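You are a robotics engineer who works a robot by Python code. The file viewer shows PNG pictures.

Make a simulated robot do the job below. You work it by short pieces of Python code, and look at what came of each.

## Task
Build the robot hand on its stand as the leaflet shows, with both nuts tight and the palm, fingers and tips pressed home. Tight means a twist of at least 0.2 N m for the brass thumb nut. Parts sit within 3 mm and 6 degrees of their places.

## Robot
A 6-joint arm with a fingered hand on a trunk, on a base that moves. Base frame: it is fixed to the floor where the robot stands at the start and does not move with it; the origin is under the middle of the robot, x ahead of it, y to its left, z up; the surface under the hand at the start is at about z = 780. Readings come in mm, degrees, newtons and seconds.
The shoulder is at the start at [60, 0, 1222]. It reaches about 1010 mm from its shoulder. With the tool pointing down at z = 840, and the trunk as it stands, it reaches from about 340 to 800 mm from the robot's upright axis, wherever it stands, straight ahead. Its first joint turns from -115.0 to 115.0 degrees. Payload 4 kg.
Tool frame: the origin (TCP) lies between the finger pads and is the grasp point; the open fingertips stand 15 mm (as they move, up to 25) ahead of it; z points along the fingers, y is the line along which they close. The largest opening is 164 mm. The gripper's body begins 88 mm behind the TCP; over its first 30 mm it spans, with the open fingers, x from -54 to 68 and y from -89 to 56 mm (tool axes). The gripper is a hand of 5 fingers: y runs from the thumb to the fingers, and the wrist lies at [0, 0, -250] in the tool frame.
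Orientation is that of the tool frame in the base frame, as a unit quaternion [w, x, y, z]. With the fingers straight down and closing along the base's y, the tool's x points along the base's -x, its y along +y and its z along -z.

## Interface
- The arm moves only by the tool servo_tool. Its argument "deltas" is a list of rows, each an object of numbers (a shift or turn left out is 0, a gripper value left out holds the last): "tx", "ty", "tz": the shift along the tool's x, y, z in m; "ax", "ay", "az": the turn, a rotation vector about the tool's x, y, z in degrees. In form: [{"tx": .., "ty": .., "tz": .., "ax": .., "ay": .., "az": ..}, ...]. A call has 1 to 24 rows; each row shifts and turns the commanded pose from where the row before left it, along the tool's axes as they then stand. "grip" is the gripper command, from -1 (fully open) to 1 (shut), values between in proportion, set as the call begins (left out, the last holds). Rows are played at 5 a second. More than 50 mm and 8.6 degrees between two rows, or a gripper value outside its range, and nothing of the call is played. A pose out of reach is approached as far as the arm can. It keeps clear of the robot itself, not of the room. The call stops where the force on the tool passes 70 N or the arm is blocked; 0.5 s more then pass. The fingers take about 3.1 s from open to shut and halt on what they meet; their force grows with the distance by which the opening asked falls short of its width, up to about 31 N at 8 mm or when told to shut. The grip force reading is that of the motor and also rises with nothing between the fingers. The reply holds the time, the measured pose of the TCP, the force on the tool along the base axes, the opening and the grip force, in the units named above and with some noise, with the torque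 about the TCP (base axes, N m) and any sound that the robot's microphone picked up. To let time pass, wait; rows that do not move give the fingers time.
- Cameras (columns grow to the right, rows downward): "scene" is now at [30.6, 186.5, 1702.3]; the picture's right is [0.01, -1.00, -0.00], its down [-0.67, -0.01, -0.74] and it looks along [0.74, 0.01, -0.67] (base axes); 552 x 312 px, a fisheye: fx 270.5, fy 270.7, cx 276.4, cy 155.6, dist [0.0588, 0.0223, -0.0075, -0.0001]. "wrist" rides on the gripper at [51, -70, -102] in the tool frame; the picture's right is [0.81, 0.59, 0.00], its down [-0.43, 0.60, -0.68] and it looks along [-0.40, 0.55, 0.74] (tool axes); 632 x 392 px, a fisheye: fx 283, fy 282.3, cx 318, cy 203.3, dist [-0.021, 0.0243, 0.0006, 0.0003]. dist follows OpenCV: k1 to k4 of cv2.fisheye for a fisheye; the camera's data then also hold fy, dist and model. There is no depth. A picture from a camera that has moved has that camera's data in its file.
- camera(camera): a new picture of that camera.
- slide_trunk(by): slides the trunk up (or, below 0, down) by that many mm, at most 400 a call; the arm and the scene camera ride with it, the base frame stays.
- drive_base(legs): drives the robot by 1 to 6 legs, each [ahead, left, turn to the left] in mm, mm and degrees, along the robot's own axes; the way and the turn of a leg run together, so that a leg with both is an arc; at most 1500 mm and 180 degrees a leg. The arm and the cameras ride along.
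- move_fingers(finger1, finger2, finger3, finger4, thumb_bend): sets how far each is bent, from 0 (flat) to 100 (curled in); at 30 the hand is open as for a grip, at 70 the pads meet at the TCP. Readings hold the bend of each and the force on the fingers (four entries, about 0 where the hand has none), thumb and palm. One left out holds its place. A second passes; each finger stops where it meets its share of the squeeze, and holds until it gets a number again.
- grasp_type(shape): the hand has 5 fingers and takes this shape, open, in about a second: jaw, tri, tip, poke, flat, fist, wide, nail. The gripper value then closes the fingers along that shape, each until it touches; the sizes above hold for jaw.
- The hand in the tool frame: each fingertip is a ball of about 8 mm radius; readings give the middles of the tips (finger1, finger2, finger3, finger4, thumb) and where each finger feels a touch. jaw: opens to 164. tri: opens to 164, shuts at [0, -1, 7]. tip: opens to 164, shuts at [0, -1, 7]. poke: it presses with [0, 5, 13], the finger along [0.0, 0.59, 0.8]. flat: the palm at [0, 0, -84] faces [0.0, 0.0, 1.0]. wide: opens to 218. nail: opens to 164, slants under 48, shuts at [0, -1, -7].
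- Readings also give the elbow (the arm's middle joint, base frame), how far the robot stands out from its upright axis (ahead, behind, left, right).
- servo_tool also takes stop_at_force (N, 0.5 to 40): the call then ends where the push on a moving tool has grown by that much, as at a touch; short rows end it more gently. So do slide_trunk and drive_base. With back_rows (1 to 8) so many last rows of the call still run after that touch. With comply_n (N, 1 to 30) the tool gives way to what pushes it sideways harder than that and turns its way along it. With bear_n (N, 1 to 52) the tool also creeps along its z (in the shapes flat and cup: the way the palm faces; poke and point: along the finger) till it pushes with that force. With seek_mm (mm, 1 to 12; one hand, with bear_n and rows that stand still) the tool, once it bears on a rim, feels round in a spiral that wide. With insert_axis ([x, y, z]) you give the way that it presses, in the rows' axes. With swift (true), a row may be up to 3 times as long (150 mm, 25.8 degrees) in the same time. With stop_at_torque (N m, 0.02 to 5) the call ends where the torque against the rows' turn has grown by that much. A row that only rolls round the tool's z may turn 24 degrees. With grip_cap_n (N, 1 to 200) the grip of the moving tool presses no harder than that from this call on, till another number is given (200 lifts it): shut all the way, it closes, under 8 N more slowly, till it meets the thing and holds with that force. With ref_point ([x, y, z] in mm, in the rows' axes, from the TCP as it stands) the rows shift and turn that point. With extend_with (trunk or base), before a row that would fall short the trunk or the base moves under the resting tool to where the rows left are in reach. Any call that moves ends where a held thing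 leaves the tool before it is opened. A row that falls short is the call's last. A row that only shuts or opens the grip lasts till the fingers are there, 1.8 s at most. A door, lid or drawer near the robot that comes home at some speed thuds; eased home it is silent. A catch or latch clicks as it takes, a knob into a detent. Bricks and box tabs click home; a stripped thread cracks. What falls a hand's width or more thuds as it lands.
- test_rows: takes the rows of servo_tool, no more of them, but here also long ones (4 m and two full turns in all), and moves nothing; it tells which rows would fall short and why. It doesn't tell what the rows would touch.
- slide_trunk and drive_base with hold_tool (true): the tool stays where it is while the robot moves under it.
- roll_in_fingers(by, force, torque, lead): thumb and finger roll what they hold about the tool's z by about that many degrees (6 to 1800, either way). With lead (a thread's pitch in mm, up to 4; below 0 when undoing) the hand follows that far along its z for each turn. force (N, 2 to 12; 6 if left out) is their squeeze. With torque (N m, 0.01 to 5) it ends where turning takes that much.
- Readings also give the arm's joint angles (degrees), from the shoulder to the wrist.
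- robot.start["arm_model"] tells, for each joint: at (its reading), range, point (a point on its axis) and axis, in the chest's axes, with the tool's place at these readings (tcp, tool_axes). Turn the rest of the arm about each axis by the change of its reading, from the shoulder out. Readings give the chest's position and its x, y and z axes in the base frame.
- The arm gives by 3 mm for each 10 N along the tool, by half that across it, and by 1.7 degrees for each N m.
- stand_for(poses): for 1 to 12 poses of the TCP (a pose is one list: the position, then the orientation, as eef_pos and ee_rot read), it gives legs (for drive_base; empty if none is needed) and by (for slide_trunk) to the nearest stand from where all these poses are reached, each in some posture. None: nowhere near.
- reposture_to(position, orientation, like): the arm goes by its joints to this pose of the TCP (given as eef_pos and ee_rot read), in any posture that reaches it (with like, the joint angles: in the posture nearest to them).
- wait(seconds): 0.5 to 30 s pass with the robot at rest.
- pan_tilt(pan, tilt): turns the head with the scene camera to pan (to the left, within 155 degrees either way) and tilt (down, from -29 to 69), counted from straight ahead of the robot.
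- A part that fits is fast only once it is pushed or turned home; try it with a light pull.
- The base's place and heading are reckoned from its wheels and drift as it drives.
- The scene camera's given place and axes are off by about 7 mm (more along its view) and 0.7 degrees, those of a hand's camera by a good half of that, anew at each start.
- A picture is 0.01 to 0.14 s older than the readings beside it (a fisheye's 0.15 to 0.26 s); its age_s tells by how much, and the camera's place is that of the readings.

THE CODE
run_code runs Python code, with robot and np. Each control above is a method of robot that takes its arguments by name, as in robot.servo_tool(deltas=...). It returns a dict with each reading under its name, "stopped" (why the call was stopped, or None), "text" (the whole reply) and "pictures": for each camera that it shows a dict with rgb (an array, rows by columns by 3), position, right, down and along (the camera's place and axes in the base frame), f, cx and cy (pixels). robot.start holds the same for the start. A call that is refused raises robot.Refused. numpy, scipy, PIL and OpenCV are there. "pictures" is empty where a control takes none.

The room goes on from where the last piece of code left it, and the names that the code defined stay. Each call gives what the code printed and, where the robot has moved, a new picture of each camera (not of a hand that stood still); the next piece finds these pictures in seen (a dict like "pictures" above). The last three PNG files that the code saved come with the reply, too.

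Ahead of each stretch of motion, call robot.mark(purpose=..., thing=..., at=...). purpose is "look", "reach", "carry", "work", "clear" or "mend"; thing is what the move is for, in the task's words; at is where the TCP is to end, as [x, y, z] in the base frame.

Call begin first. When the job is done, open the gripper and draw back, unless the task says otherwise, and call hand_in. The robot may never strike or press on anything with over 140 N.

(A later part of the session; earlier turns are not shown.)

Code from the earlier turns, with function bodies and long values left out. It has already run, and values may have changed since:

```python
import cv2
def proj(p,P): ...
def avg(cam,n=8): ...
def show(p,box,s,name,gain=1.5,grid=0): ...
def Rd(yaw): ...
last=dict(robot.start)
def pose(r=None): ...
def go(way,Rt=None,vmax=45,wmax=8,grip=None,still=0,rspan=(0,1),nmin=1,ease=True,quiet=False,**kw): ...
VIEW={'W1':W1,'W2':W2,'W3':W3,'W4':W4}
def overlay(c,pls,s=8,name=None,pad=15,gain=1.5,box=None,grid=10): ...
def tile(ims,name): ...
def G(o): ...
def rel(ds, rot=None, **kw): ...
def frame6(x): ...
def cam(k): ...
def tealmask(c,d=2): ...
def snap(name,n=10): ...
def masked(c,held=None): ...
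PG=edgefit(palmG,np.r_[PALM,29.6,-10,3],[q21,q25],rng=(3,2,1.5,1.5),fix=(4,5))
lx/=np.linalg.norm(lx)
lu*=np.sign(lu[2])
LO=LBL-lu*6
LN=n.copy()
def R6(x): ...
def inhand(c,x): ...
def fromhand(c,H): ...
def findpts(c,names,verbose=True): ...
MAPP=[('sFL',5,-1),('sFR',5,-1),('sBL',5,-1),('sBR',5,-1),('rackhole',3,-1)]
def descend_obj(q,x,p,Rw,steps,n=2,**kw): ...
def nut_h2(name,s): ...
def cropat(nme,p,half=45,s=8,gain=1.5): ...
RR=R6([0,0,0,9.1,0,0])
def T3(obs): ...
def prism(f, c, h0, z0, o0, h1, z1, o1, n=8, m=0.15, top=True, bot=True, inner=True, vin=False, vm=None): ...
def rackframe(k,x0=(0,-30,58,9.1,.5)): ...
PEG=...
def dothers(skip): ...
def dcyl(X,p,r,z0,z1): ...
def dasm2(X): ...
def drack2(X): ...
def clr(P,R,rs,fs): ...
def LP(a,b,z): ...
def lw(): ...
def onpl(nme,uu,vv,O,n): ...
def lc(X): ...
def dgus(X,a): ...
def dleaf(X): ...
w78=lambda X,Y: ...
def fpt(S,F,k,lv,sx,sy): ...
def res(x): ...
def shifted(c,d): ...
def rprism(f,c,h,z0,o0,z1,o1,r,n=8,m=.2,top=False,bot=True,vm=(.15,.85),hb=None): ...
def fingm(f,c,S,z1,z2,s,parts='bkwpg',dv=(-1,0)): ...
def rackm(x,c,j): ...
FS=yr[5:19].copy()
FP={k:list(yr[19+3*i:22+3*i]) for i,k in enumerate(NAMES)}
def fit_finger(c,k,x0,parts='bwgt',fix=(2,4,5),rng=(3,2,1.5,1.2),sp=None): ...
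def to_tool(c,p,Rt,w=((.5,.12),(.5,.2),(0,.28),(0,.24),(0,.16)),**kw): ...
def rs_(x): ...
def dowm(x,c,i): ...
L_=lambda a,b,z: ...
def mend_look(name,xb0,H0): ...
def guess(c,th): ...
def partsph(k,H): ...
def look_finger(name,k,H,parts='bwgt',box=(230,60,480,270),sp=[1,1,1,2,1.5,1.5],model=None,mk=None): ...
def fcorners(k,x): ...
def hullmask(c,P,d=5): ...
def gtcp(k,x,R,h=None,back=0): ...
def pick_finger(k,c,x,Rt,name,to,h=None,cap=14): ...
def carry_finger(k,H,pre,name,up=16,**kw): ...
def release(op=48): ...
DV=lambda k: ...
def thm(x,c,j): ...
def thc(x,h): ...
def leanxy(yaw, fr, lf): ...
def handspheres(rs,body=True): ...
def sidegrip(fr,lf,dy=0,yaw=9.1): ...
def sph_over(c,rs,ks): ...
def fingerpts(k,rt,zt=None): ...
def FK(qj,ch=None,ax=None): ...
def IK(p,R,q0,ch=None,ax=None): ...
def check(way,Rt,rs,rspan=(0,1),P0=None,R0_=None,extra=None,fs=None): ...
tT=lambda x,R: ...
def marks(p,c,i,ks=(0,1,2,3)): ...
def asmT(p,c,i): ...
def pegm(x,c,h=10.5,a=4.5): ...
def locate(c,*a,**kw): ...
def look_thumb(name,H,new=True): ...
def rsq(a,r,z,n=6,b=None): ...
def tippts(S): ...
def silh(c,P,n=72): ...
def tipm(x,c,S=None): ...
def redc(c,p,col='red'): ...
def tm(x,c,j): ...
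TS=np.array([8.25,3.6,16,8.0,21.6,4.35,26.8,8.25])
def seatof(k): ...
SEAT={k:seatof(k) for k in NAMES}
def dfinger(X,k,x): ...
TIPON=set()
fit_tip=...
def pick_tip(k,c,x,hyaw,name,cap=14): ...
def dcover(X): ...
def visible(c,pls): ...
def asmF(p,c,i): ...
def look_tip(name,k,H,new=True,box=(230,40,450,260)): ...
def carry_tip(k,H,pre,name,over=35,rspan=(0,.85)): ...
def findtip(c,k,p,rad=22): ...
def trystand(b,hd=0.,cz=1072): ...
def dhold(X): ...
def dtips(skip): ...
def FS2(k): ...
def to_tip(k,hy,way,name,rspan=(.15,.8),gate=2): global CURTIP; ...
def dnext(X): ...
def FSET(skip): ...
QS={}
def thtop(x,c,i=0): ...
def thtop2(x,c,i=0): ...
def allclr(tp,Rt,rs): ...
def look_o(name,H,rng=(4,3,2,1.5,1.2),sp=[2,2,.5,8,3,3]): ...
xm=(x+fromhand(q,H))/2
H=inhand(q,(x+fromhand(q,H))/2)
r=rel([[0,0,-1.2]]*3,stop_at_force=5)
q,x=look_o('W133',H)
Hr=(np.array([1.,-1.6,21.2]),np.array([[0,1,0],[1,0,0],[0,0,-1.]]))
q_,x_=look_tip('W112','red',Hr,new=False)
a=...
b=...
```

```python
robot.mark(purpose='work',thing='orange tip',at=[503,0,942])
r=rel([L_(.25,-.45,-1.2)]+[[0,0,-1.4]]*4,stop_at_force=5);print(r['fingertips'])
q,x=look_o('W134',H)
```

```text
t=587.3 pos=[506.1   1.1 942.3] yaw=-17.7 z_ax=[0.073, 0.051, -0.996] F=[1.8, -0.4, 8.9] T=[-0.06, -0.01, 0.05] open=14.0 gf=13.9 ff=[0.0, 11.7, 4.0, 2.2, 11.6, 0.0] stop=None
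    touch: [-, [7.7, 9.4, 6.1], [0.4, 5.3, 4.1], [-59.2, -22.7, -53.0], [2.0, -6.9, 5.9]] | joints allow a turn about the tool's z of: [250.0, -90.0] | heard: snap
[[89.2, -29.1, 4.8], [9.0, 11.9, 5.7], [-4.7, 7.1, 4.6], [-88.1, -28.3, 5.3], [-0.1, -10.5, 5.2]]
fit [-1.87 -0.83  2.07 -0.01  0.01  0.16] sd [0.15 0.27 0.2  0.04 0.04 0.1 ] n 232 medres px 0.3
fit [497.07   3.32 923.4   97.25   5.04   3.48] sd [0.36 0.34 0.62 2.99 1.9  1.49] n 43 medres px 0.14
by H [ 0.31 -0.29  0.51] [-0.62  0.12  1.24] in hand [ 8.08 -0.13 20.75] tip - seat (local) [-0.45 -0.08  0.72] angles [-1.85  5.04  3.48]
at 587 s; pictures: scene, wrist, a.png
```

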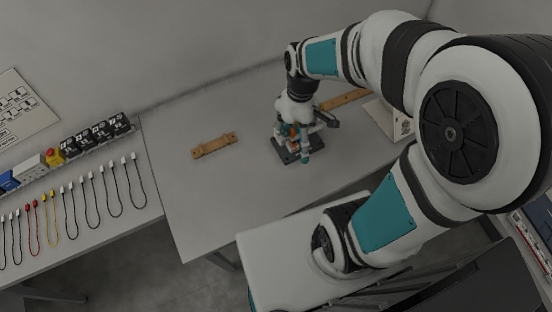

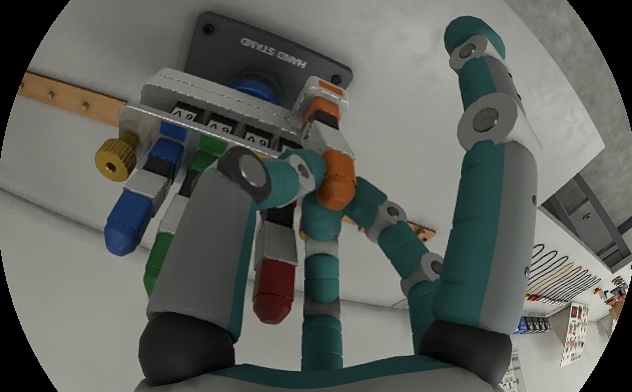

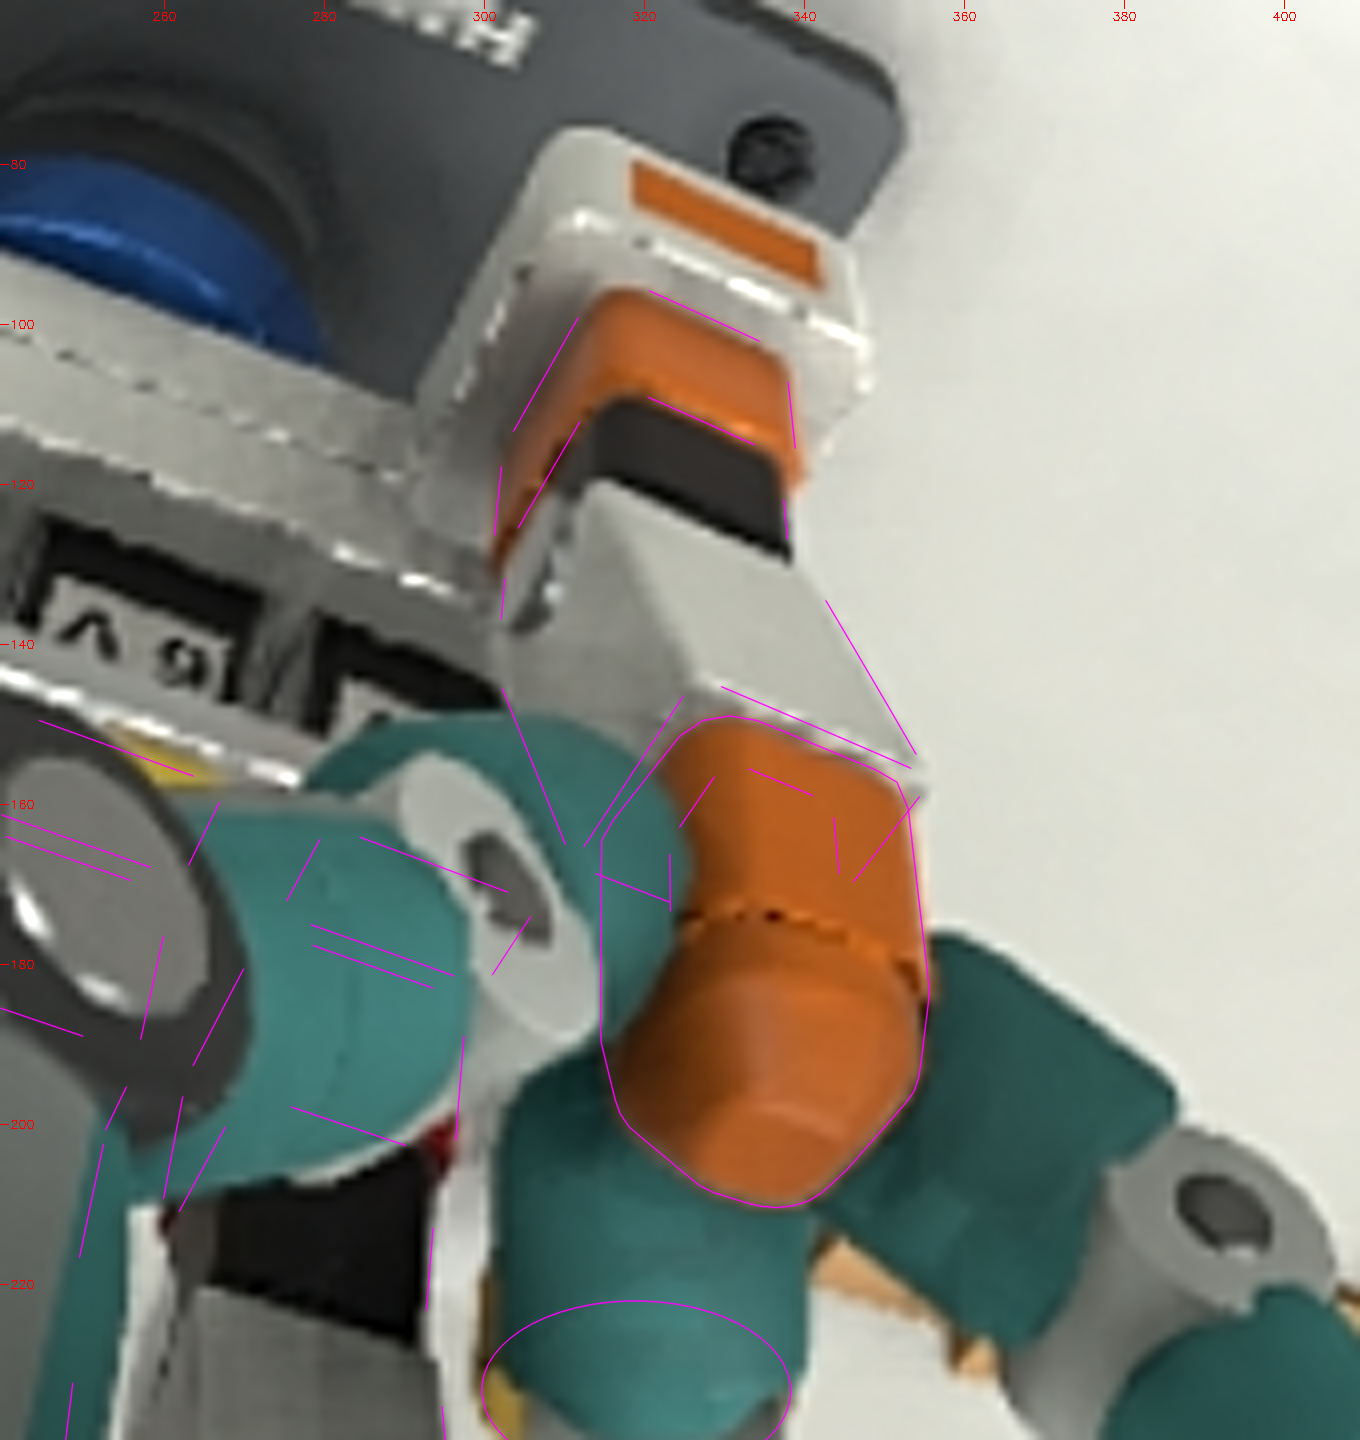

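```python
TIPON.add('orange');CURTIP=None
robot.mark(purpose='clear',thing='orange tip',at=[503,3,985])
r=rel([[-.5,0,1.5],[-.5,0,1.5],[0,0,1.5],[0,0,0]],grip=G(34));print(r['fingertips'],r['opening'])
if r['opening']>26 and max(r['finger forces'][:5])<1.5:
    P=pose()[0];way=[P+[-1,1,42]]
    o=check(way,pose()[1],[104,24,24,104,24],fs=dict(fing=dothers(None),asm=dasm2))
    if 'reach' not in o:
        r=go(way,vmax=16,still=1);print(r['joint angles'])
```

```text
t=588.6 pos=[502.1  -0.6 943.6] yaw=-17.6 z_ax=[0.071, 0.052, -0.996] F=[-0.6, -0.3, 0.4] T=[-0.03, -0.02, -0.01] open=34.6 gf=0.2 ff=[0.1, 0.1, 0.0, 0.0, 0.0, 0.0] stop=None
    joints allow a turn about the tool's z of: [250.0, -90.0]
[[104.4, -34.2, -4.2], [16.3, 21.0, 5.8], [-13.7, 19.3, 6.2], [-106.7, -35.2, -6.3], [0.0, -25.4, 5.9]] 34.6
{'fing': (2.6, 0.0), 'asm': (5.9, 0.0)} every row is in reach
t=589.9 pos=[501.7   0.7 986.4] yaw=-17.6 z_ax=[0.071, 0.052, -0.996] F=[-0.4, 0.4, -0.3] T=[0.02, -0.02, 0.02] open=33.7 gf=0.1 ff=[0.0, 0.0, 0.1, 0.0, 0.0, 0.1] stop=None
    joints allow a turn about the tool's z of: [250.0, -90.0]
[2.5, -14.2, 0.0, 137.4, 4.0, 52.9, -76.6]
at 590 s; pictures: scene, wrist
```

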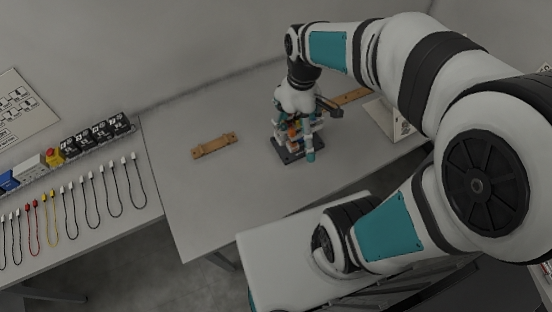

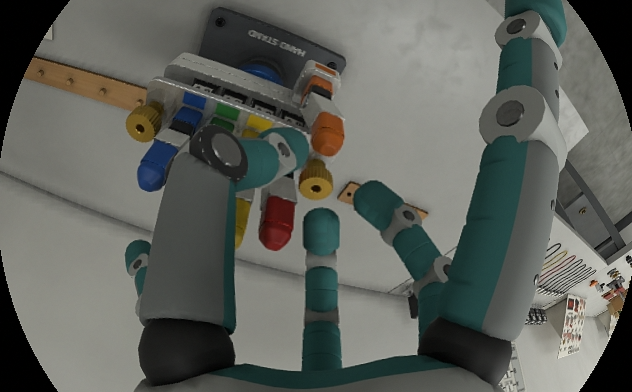

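```python
c=snap('W135');c['mask']=tealmask(c)
q=locate(c,findpts(c,[MAPP[0],MAPP[1]],verbose=False),asmF,PG,rng=(5,3,2,1.5,1.2),sp=1.8);q['mask']=tealmask(q)
pl=[]
for k in('orange','red','blue'):
    y=fit_tip(q,SEAT[k],fix=(0,1,4,5),rng=(3,2,1.5,1.2));print(k,RR.T@(y[:3]-SEAT[k][:3]),y[3]-SEAT[k][3]);pl+=tipm(SEAT[k],q)
show(q,(115,0,365,260),6,'b.png',1.7)
P,R=pose()
way=[P+L_(0,90,8),np.array([480,215,1035.])]
for rs in([110,25,25,110,25],[125,55,55,125,55],[125,90,90,125,90]):
    o=check(way,Rd(-20),rs,fs=FSET(None))
```

```text
fit [-1.73  0.23  1.54 -0.03 -0.01  0.12] sd [0.19 0.42 0.21 0.08 0.05 0.12] n 310 medres px 0.29
fit [497.49   3.47 923.4   98.11   0.     0.  ] sd [0.15 1.88] n 74 medres px 0.16
orange [0.   0.   0.72] -0.9858083995702458
fit [536.38  -4.09 970.33   8.68   0.     0.  ] sd [0.13 1.68] n 71 medres px 0.36
red [0.   0.   0.33] -0.3724302906339041
fit [548.12 -78.17 958.82   6.27   0.     0.  ] sd [0.13 1.99] n 64 medres px 0.3
blue [0.  0.  0.8] -2.7768255928986116
{'leaf': (273.6, 0.0), 'rack': (218.0, 0.0), 'asm': (39.7, 0.0), 'fing': (13.6, 0.0), 'table': (189.9, 0.0), 'wall': (363.8, 0.96), 'hold': (222.1, 0.43), 'tips': (13.1, 0.0), 'nxt': (375.8, 0.96)} every row is in reach
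{'leaf': (263.6, 0.0), 'rack': (222.7, 0.0), 'asm': (42.1, 0.0), 'fing': (26.7, 0.18), 'table': (188.0, 0.0), 'wall': (353.5, 0.96), 'hold': (209.1, 0.39), 'tips': (25.1, 0.18), 'nxt': (356.5, 0.96)} every row is in reach
{'leaf': (263.6, 0.0), 'rack': (222.7, 0.0), 'asm': (56.9, 0.0), 'fing': (32.7, 0.11), 'table': (186.0, 0.0), 'wall': (353.5, 0.96), 'hold': (198.2, 0.36), 'tips': (30.2, 0.14), 'nxt': (333.6, 0.96)} every row is in reach
at 590 s; pictures: scene, wrist, b.png
```

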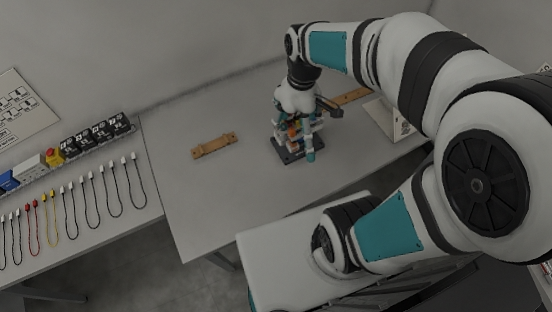

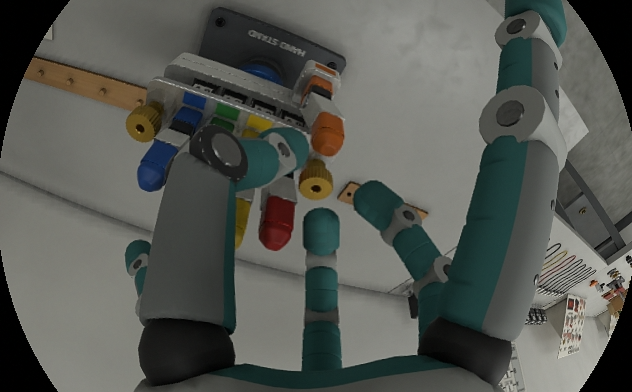

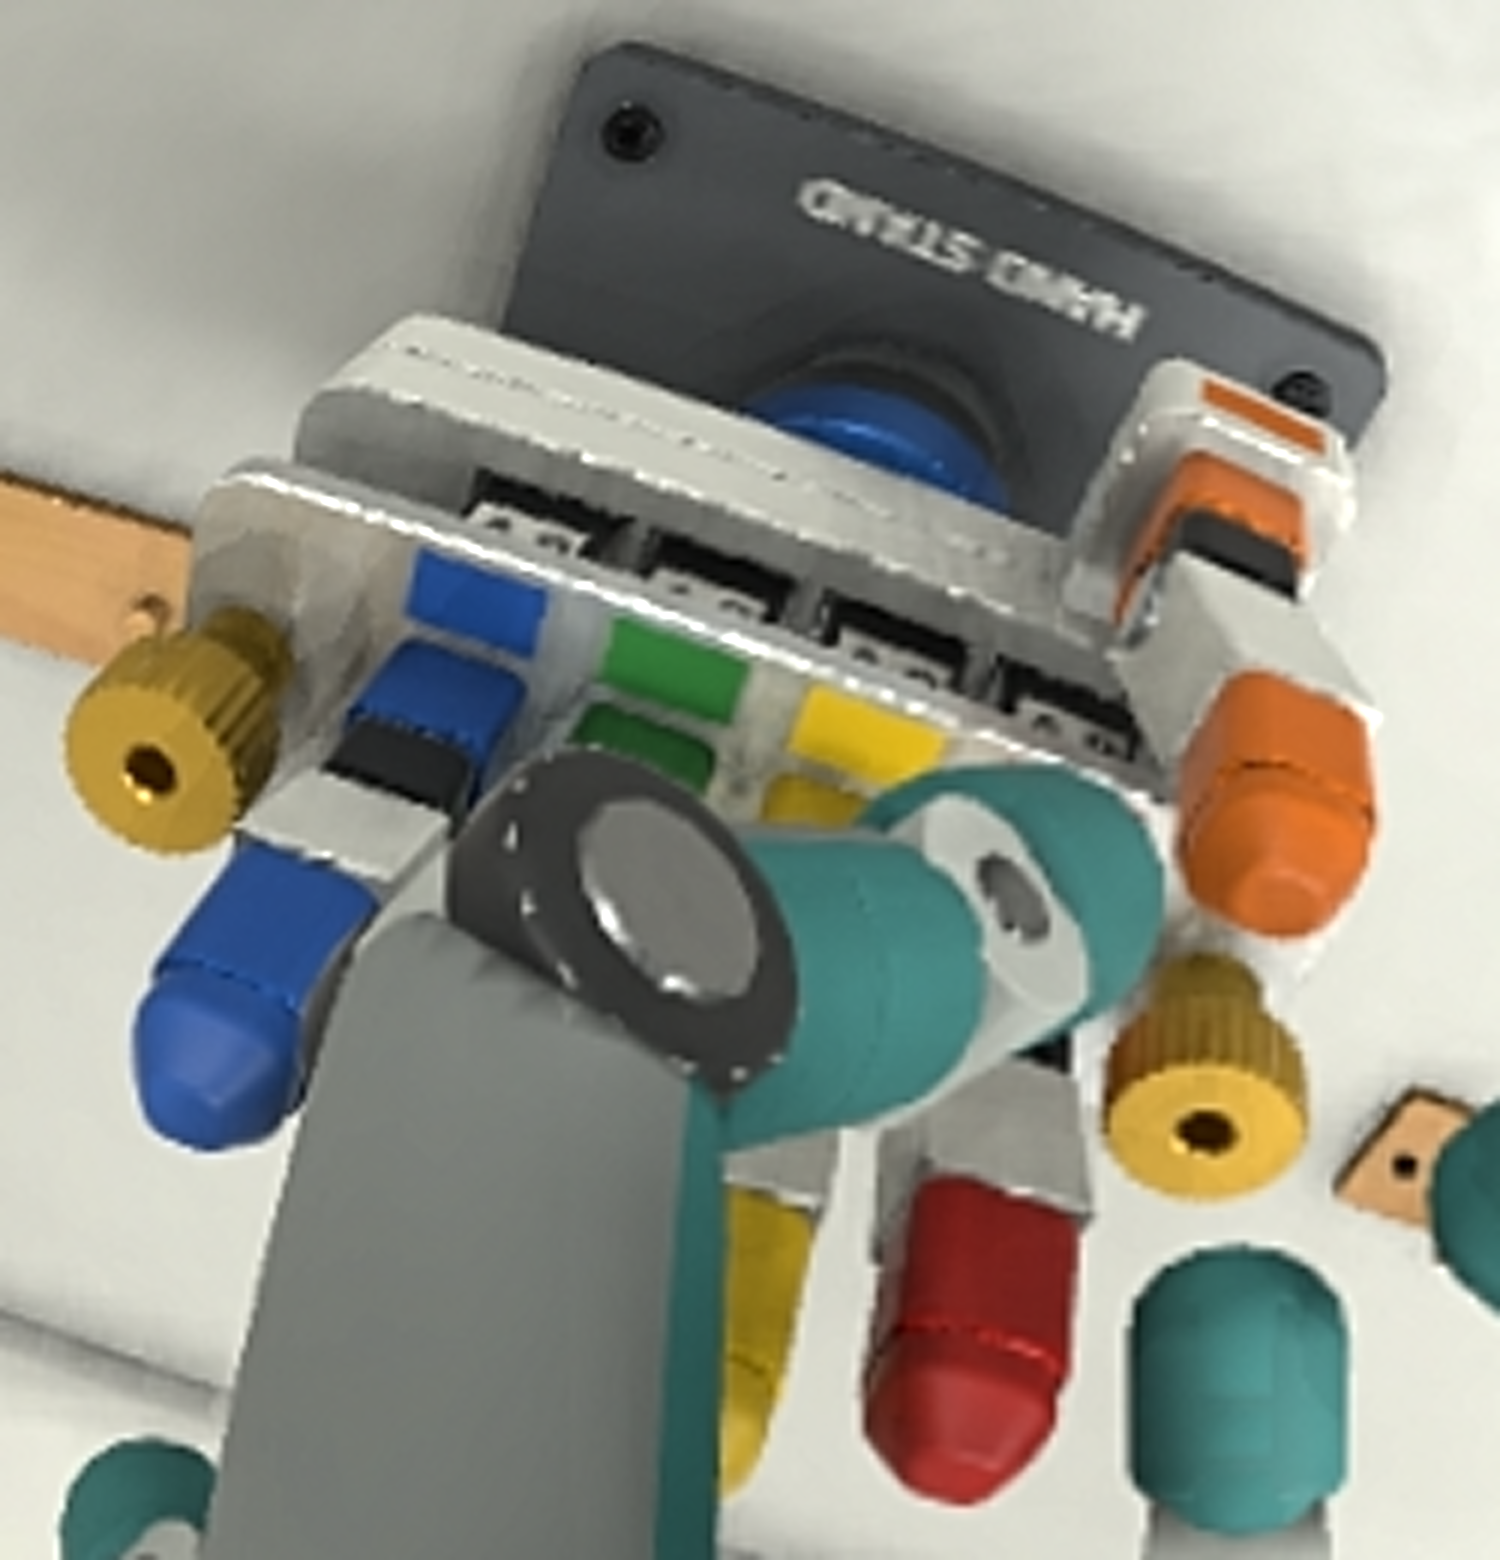

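```python
robot.mark(purpose='clear',thing='robot hand',at=[480,215,1035])
r=go(way,Rd(-20),grip=-1,still=3,vmax=35);print(r['joint angles'],r['opening'])
s=avg('scene',12)
a=show(s,(260,90,340,175),10,None,1.8);b=show(s,(370,25,480,150),7,None,1.6);tile([a,b],'a.png')
c_=cam('W130');cm=masked(c_,frame6(fromhand(c_,H))(tippts(TS)))
q_=locate(cm,findpts(cm,[MAPP[0],MAPP[1]],verbose=False),asmF,PG,rng=(5,3,2,1.5,1.2),sp=1.8);q_['mask']=tealmask(q_)
for k in('green','blue'):
    y=fit_tip(q_,SEAT[k],fix=(0,1,4,5),rng=(3,2,1.5,1.2));print(k,y[2]-SEAT[k][2],y[3]-SEAT[k][3])
q_=QS['W126']
for k in('yellow','red'):
    y=fit_tip(q_,SEAT[k],fix=(0,1,4,5),rng=(3,2,1.5,1.2));print(k,y[2]-SEAT[k][2],y[3]-SEAT[k][3])
```

```text
t=592.3 pos=[ 481.1  217.8 1034.8] yaw=-19.9 z_ax=[0.001, 0.004, -1.0] F=[0.3, -0.7, 0.8] T=[0.0, -0.03, -0.04] open=164.2 gf=0.2 ff=[0.0, 0.0, 0.1, 0.0, 0.0, 0.0] stop=None
    mean force: [-0.19, 0.21, 0.35] | joints allow a turn about the tool's z of: [200.0, -130.0]
[-34.7, -7.0, 0.0, 123.0, 0.2, 63.9, -35.0] 164.2
fit [-1.03  0.29  2.2  -0.1  -0.01  0.15] sd [0.2  0.39 0.26 0.11 0.05 0.12] n 362 medres px 0.39
fit [544.21 -53.47 973.51   8.03   0.     0.  ] sd [0.13 1.18] n 74 medres px 0.5
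green 0.8383985078316982 -1.0225427345769678
fit [548.12 -78.17 958.88   9.82   0.     0.  ] sd [0.1  0.98] n 66 medres px 0.23
blue 0.8560906673205864 0.7743328655594226
fit [540.29 -28.78 980.6   11.32   0.     0.  ] sd [0.18 1.18] n 53 medres px 0.22
yellow 0.6283119237402843 2.2681742494039305
fit [536.38  -4.09 970.74   7.04   0.     0.  ] sd [0.11 1.17] n 73 medres px 0.24
red 0.7384418033774409 -2.007738208886198
at 592 s; pictures: scene, wrist, a.png
```

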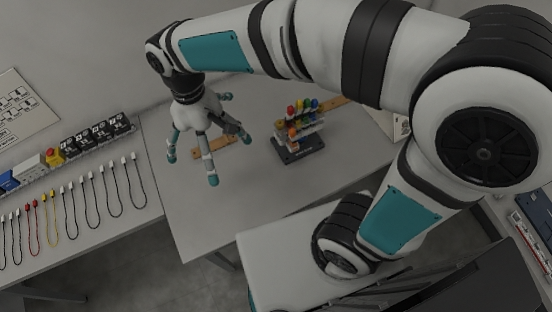

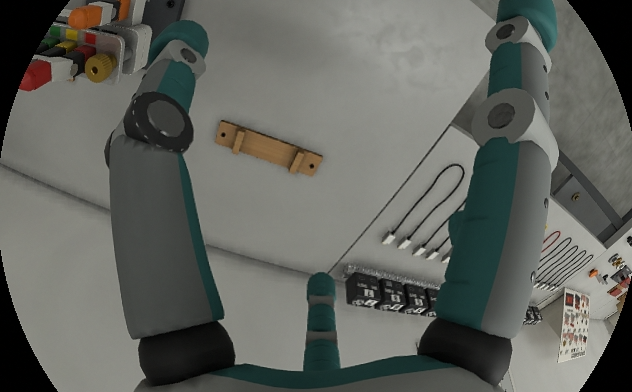

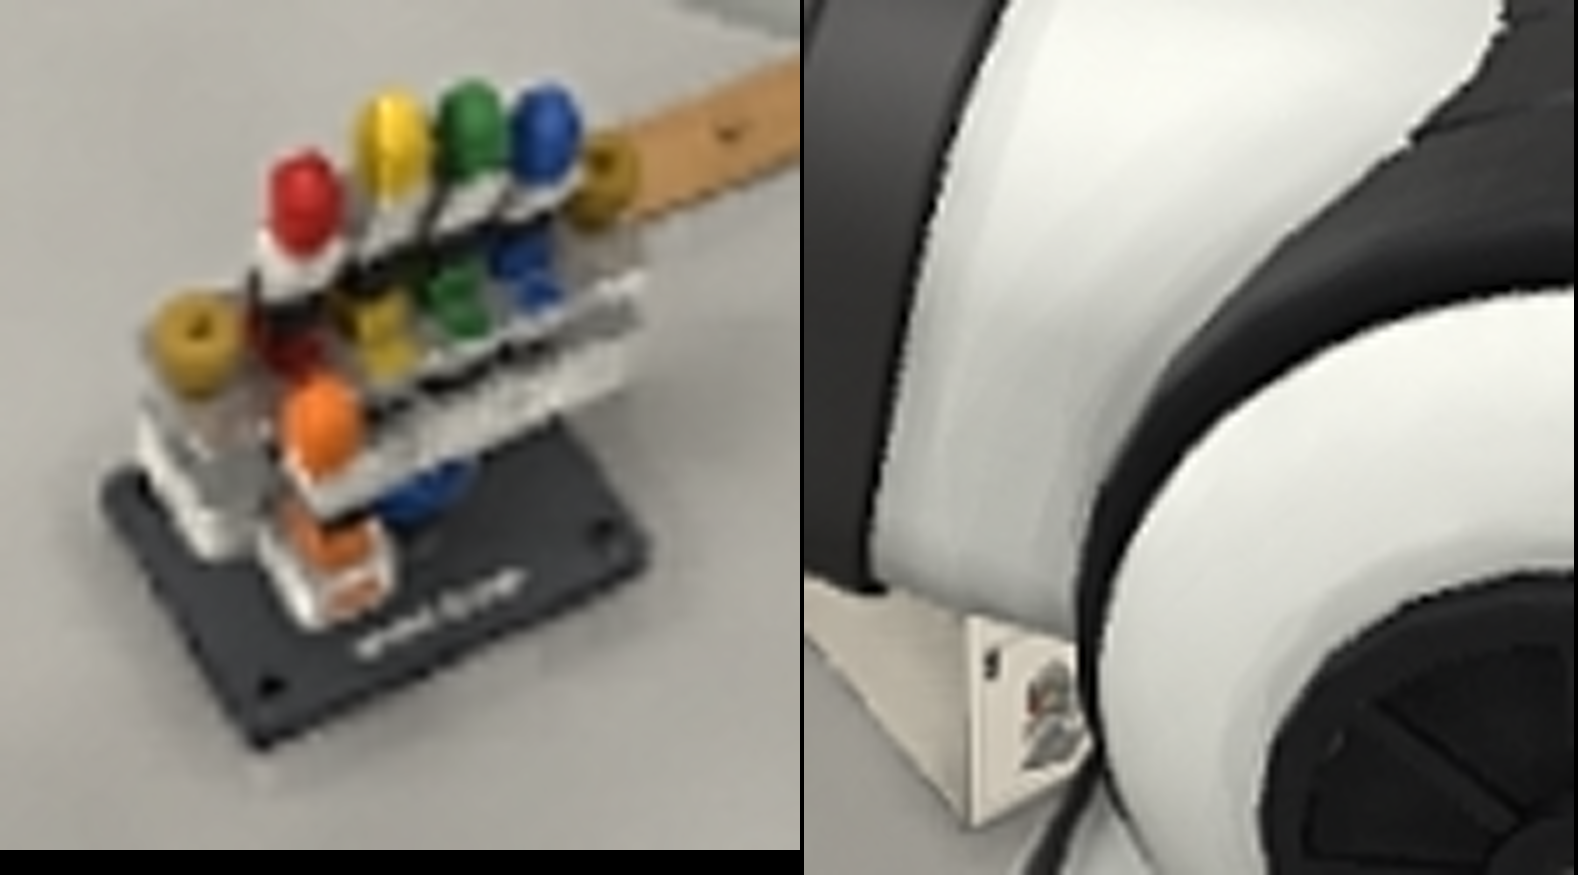

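```python
import os
print([f for f in os.listdir('.') if f.endswith('.png')]);print(list(VIEW)[:200])
best=[]
Cs=np.array([LO,LO+lx*420,LO+lx*420+lu*305,LO+lu*305])
for n in VIEW:
    try:
        c_=cam(n);uv=proj(c_,Cs);hh,ww=c_['rgb'].shape[:2]
        if (uv>0).all() and (uv[:,0]<ww).all() and (uv[:,1]<hh).all() and (c_['position']-LO)@LN>0:
            best.append((abs(cv2.contourArea(uv.astype(np.float32))),n))
    except Exception as e: pass
best.sort(reverse=True);print(best[:8])
def rectl(n,sc=2.2):
    c_=cam(n);a,b=np.meshgrid(np.arange(int(420*sc))/sc,305-np.arange(int(305*sc))/sc)
    uv=proj(c_,(LO+a[...,None]*lx+b[...,None]*lu).reshape(-1,3)).reshape(*a.shape,2).astype(np.float32)
    im=c_['rgbf'] if 'rgbf' in c_ else c_['rgb'].astype(np.float32)
    return np.clip(cv2.remap(im.astype(np.float32),uv[...,0],uv[...,1],cv2.INTER_CUBIC)*1.6,0,255).astype(np.uint8)
tile([rectl(n) for _,n in best[:2]],'a.png')
```

```text
['w60.png', 'a.png', 'c.png', 'w61.png', 's.png', 'w66.png', 'b.png']
['W1', 'W2', 'W3', 'W4', 'W5', 'W6', 'W7', 'W8', 'W9', 'W10', 'W11', 'W12', 'W13', 'W14', 'W15', 'W16', 'W17', 'W18', 'W19', 'W20', 'W21', 'W22', 'W23', 'W24', 'W25', 'W26', 'W27', 'W28', 'W29', 'W30', 'W31', 'W32', 'W33', 'W34', 'W35', 'W36', 'W37', 'W38', 'W39', 'W40', 'W41', 'W42', 'W43', 'W44', 'W45', 'W46', 'W47', 'W48', 'W49', 'W50', 'W51', 'W52', 'W53', 'W54', 'W55', 'W56', 'W57', 'W58', 'W59', 'W60', 'W61', 'W62', 'W63', 'W64', 'W65', 'W66', 'W67', 'W68', 'W69', 'W70', 'W71', 'W72a', 'W72b', 'W73a', 'W73b', 'W74a', 'W74b', 'W75a', 'W75b', 'W76a', 'W76b', 'W77', 'W78', 'W79', 'W80', 'W81', 'W82', 'W83t', 'W83', 'W84', 'W85', 'W86', 'W87', 'W88', 'W89', 'W90a', 'W90b', 'W91', 'W92', 'W93', 'W94a', 'W94b', 'W95', 'W96', 'W97', 'W98a', 'W98b', 'W99', 'W100', 'W101', 'W102',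 'W103', 'W104', 'W105', 'W106', 'W107', 'W108', 'W109', 'W110a', 'W110b', 'W111', 'W112', 'W113', 'W114', 'W115', 'W116a', 'W116b', 'W117', 'W118', 'W119', 'W120a', 'W120b', 'W121', 'W122', 'W123', 'W124a', 'W124b', 'W125', 'W126', 'W127', 'W128a', 'W128b', 'W129', 'W130', 'W131', 'W132', 'W133', 'W134', 'W135']
[(99943.36635065294, 'W2'), (92797.85594894765, 'W3'), (11631.112489253843, 'W77'), (9213.600632918504, 'W69'), (9072.797763638606, 'W121'), (8555.532769556885, 'W122'), (8028.8425722218235, 'W125'), (7785.3243400396605, 'W126')]
at 592 s; pictures: a.png
```

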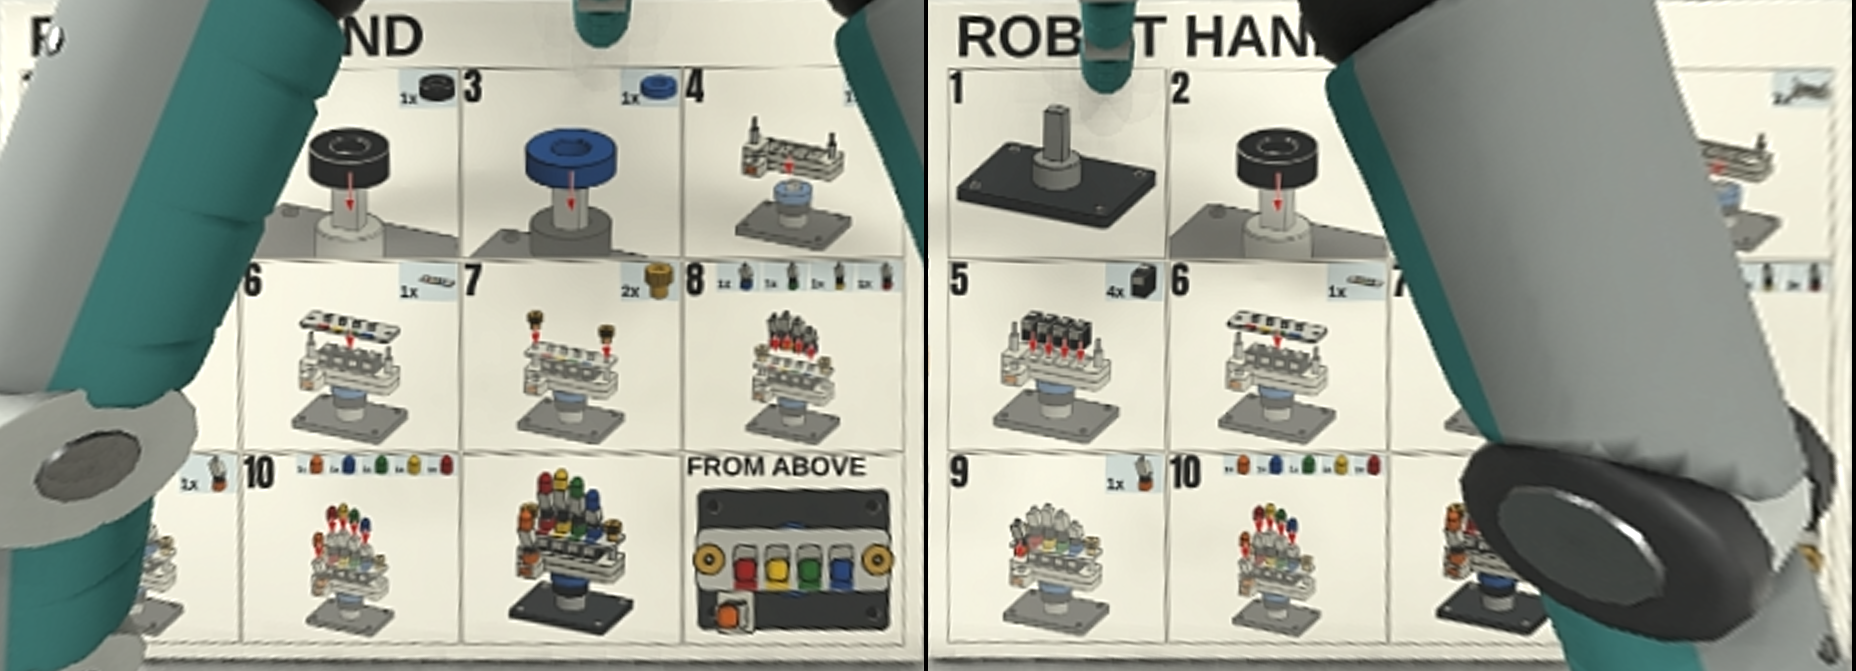

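Request:
hand_in()

```text
Handed in.
```

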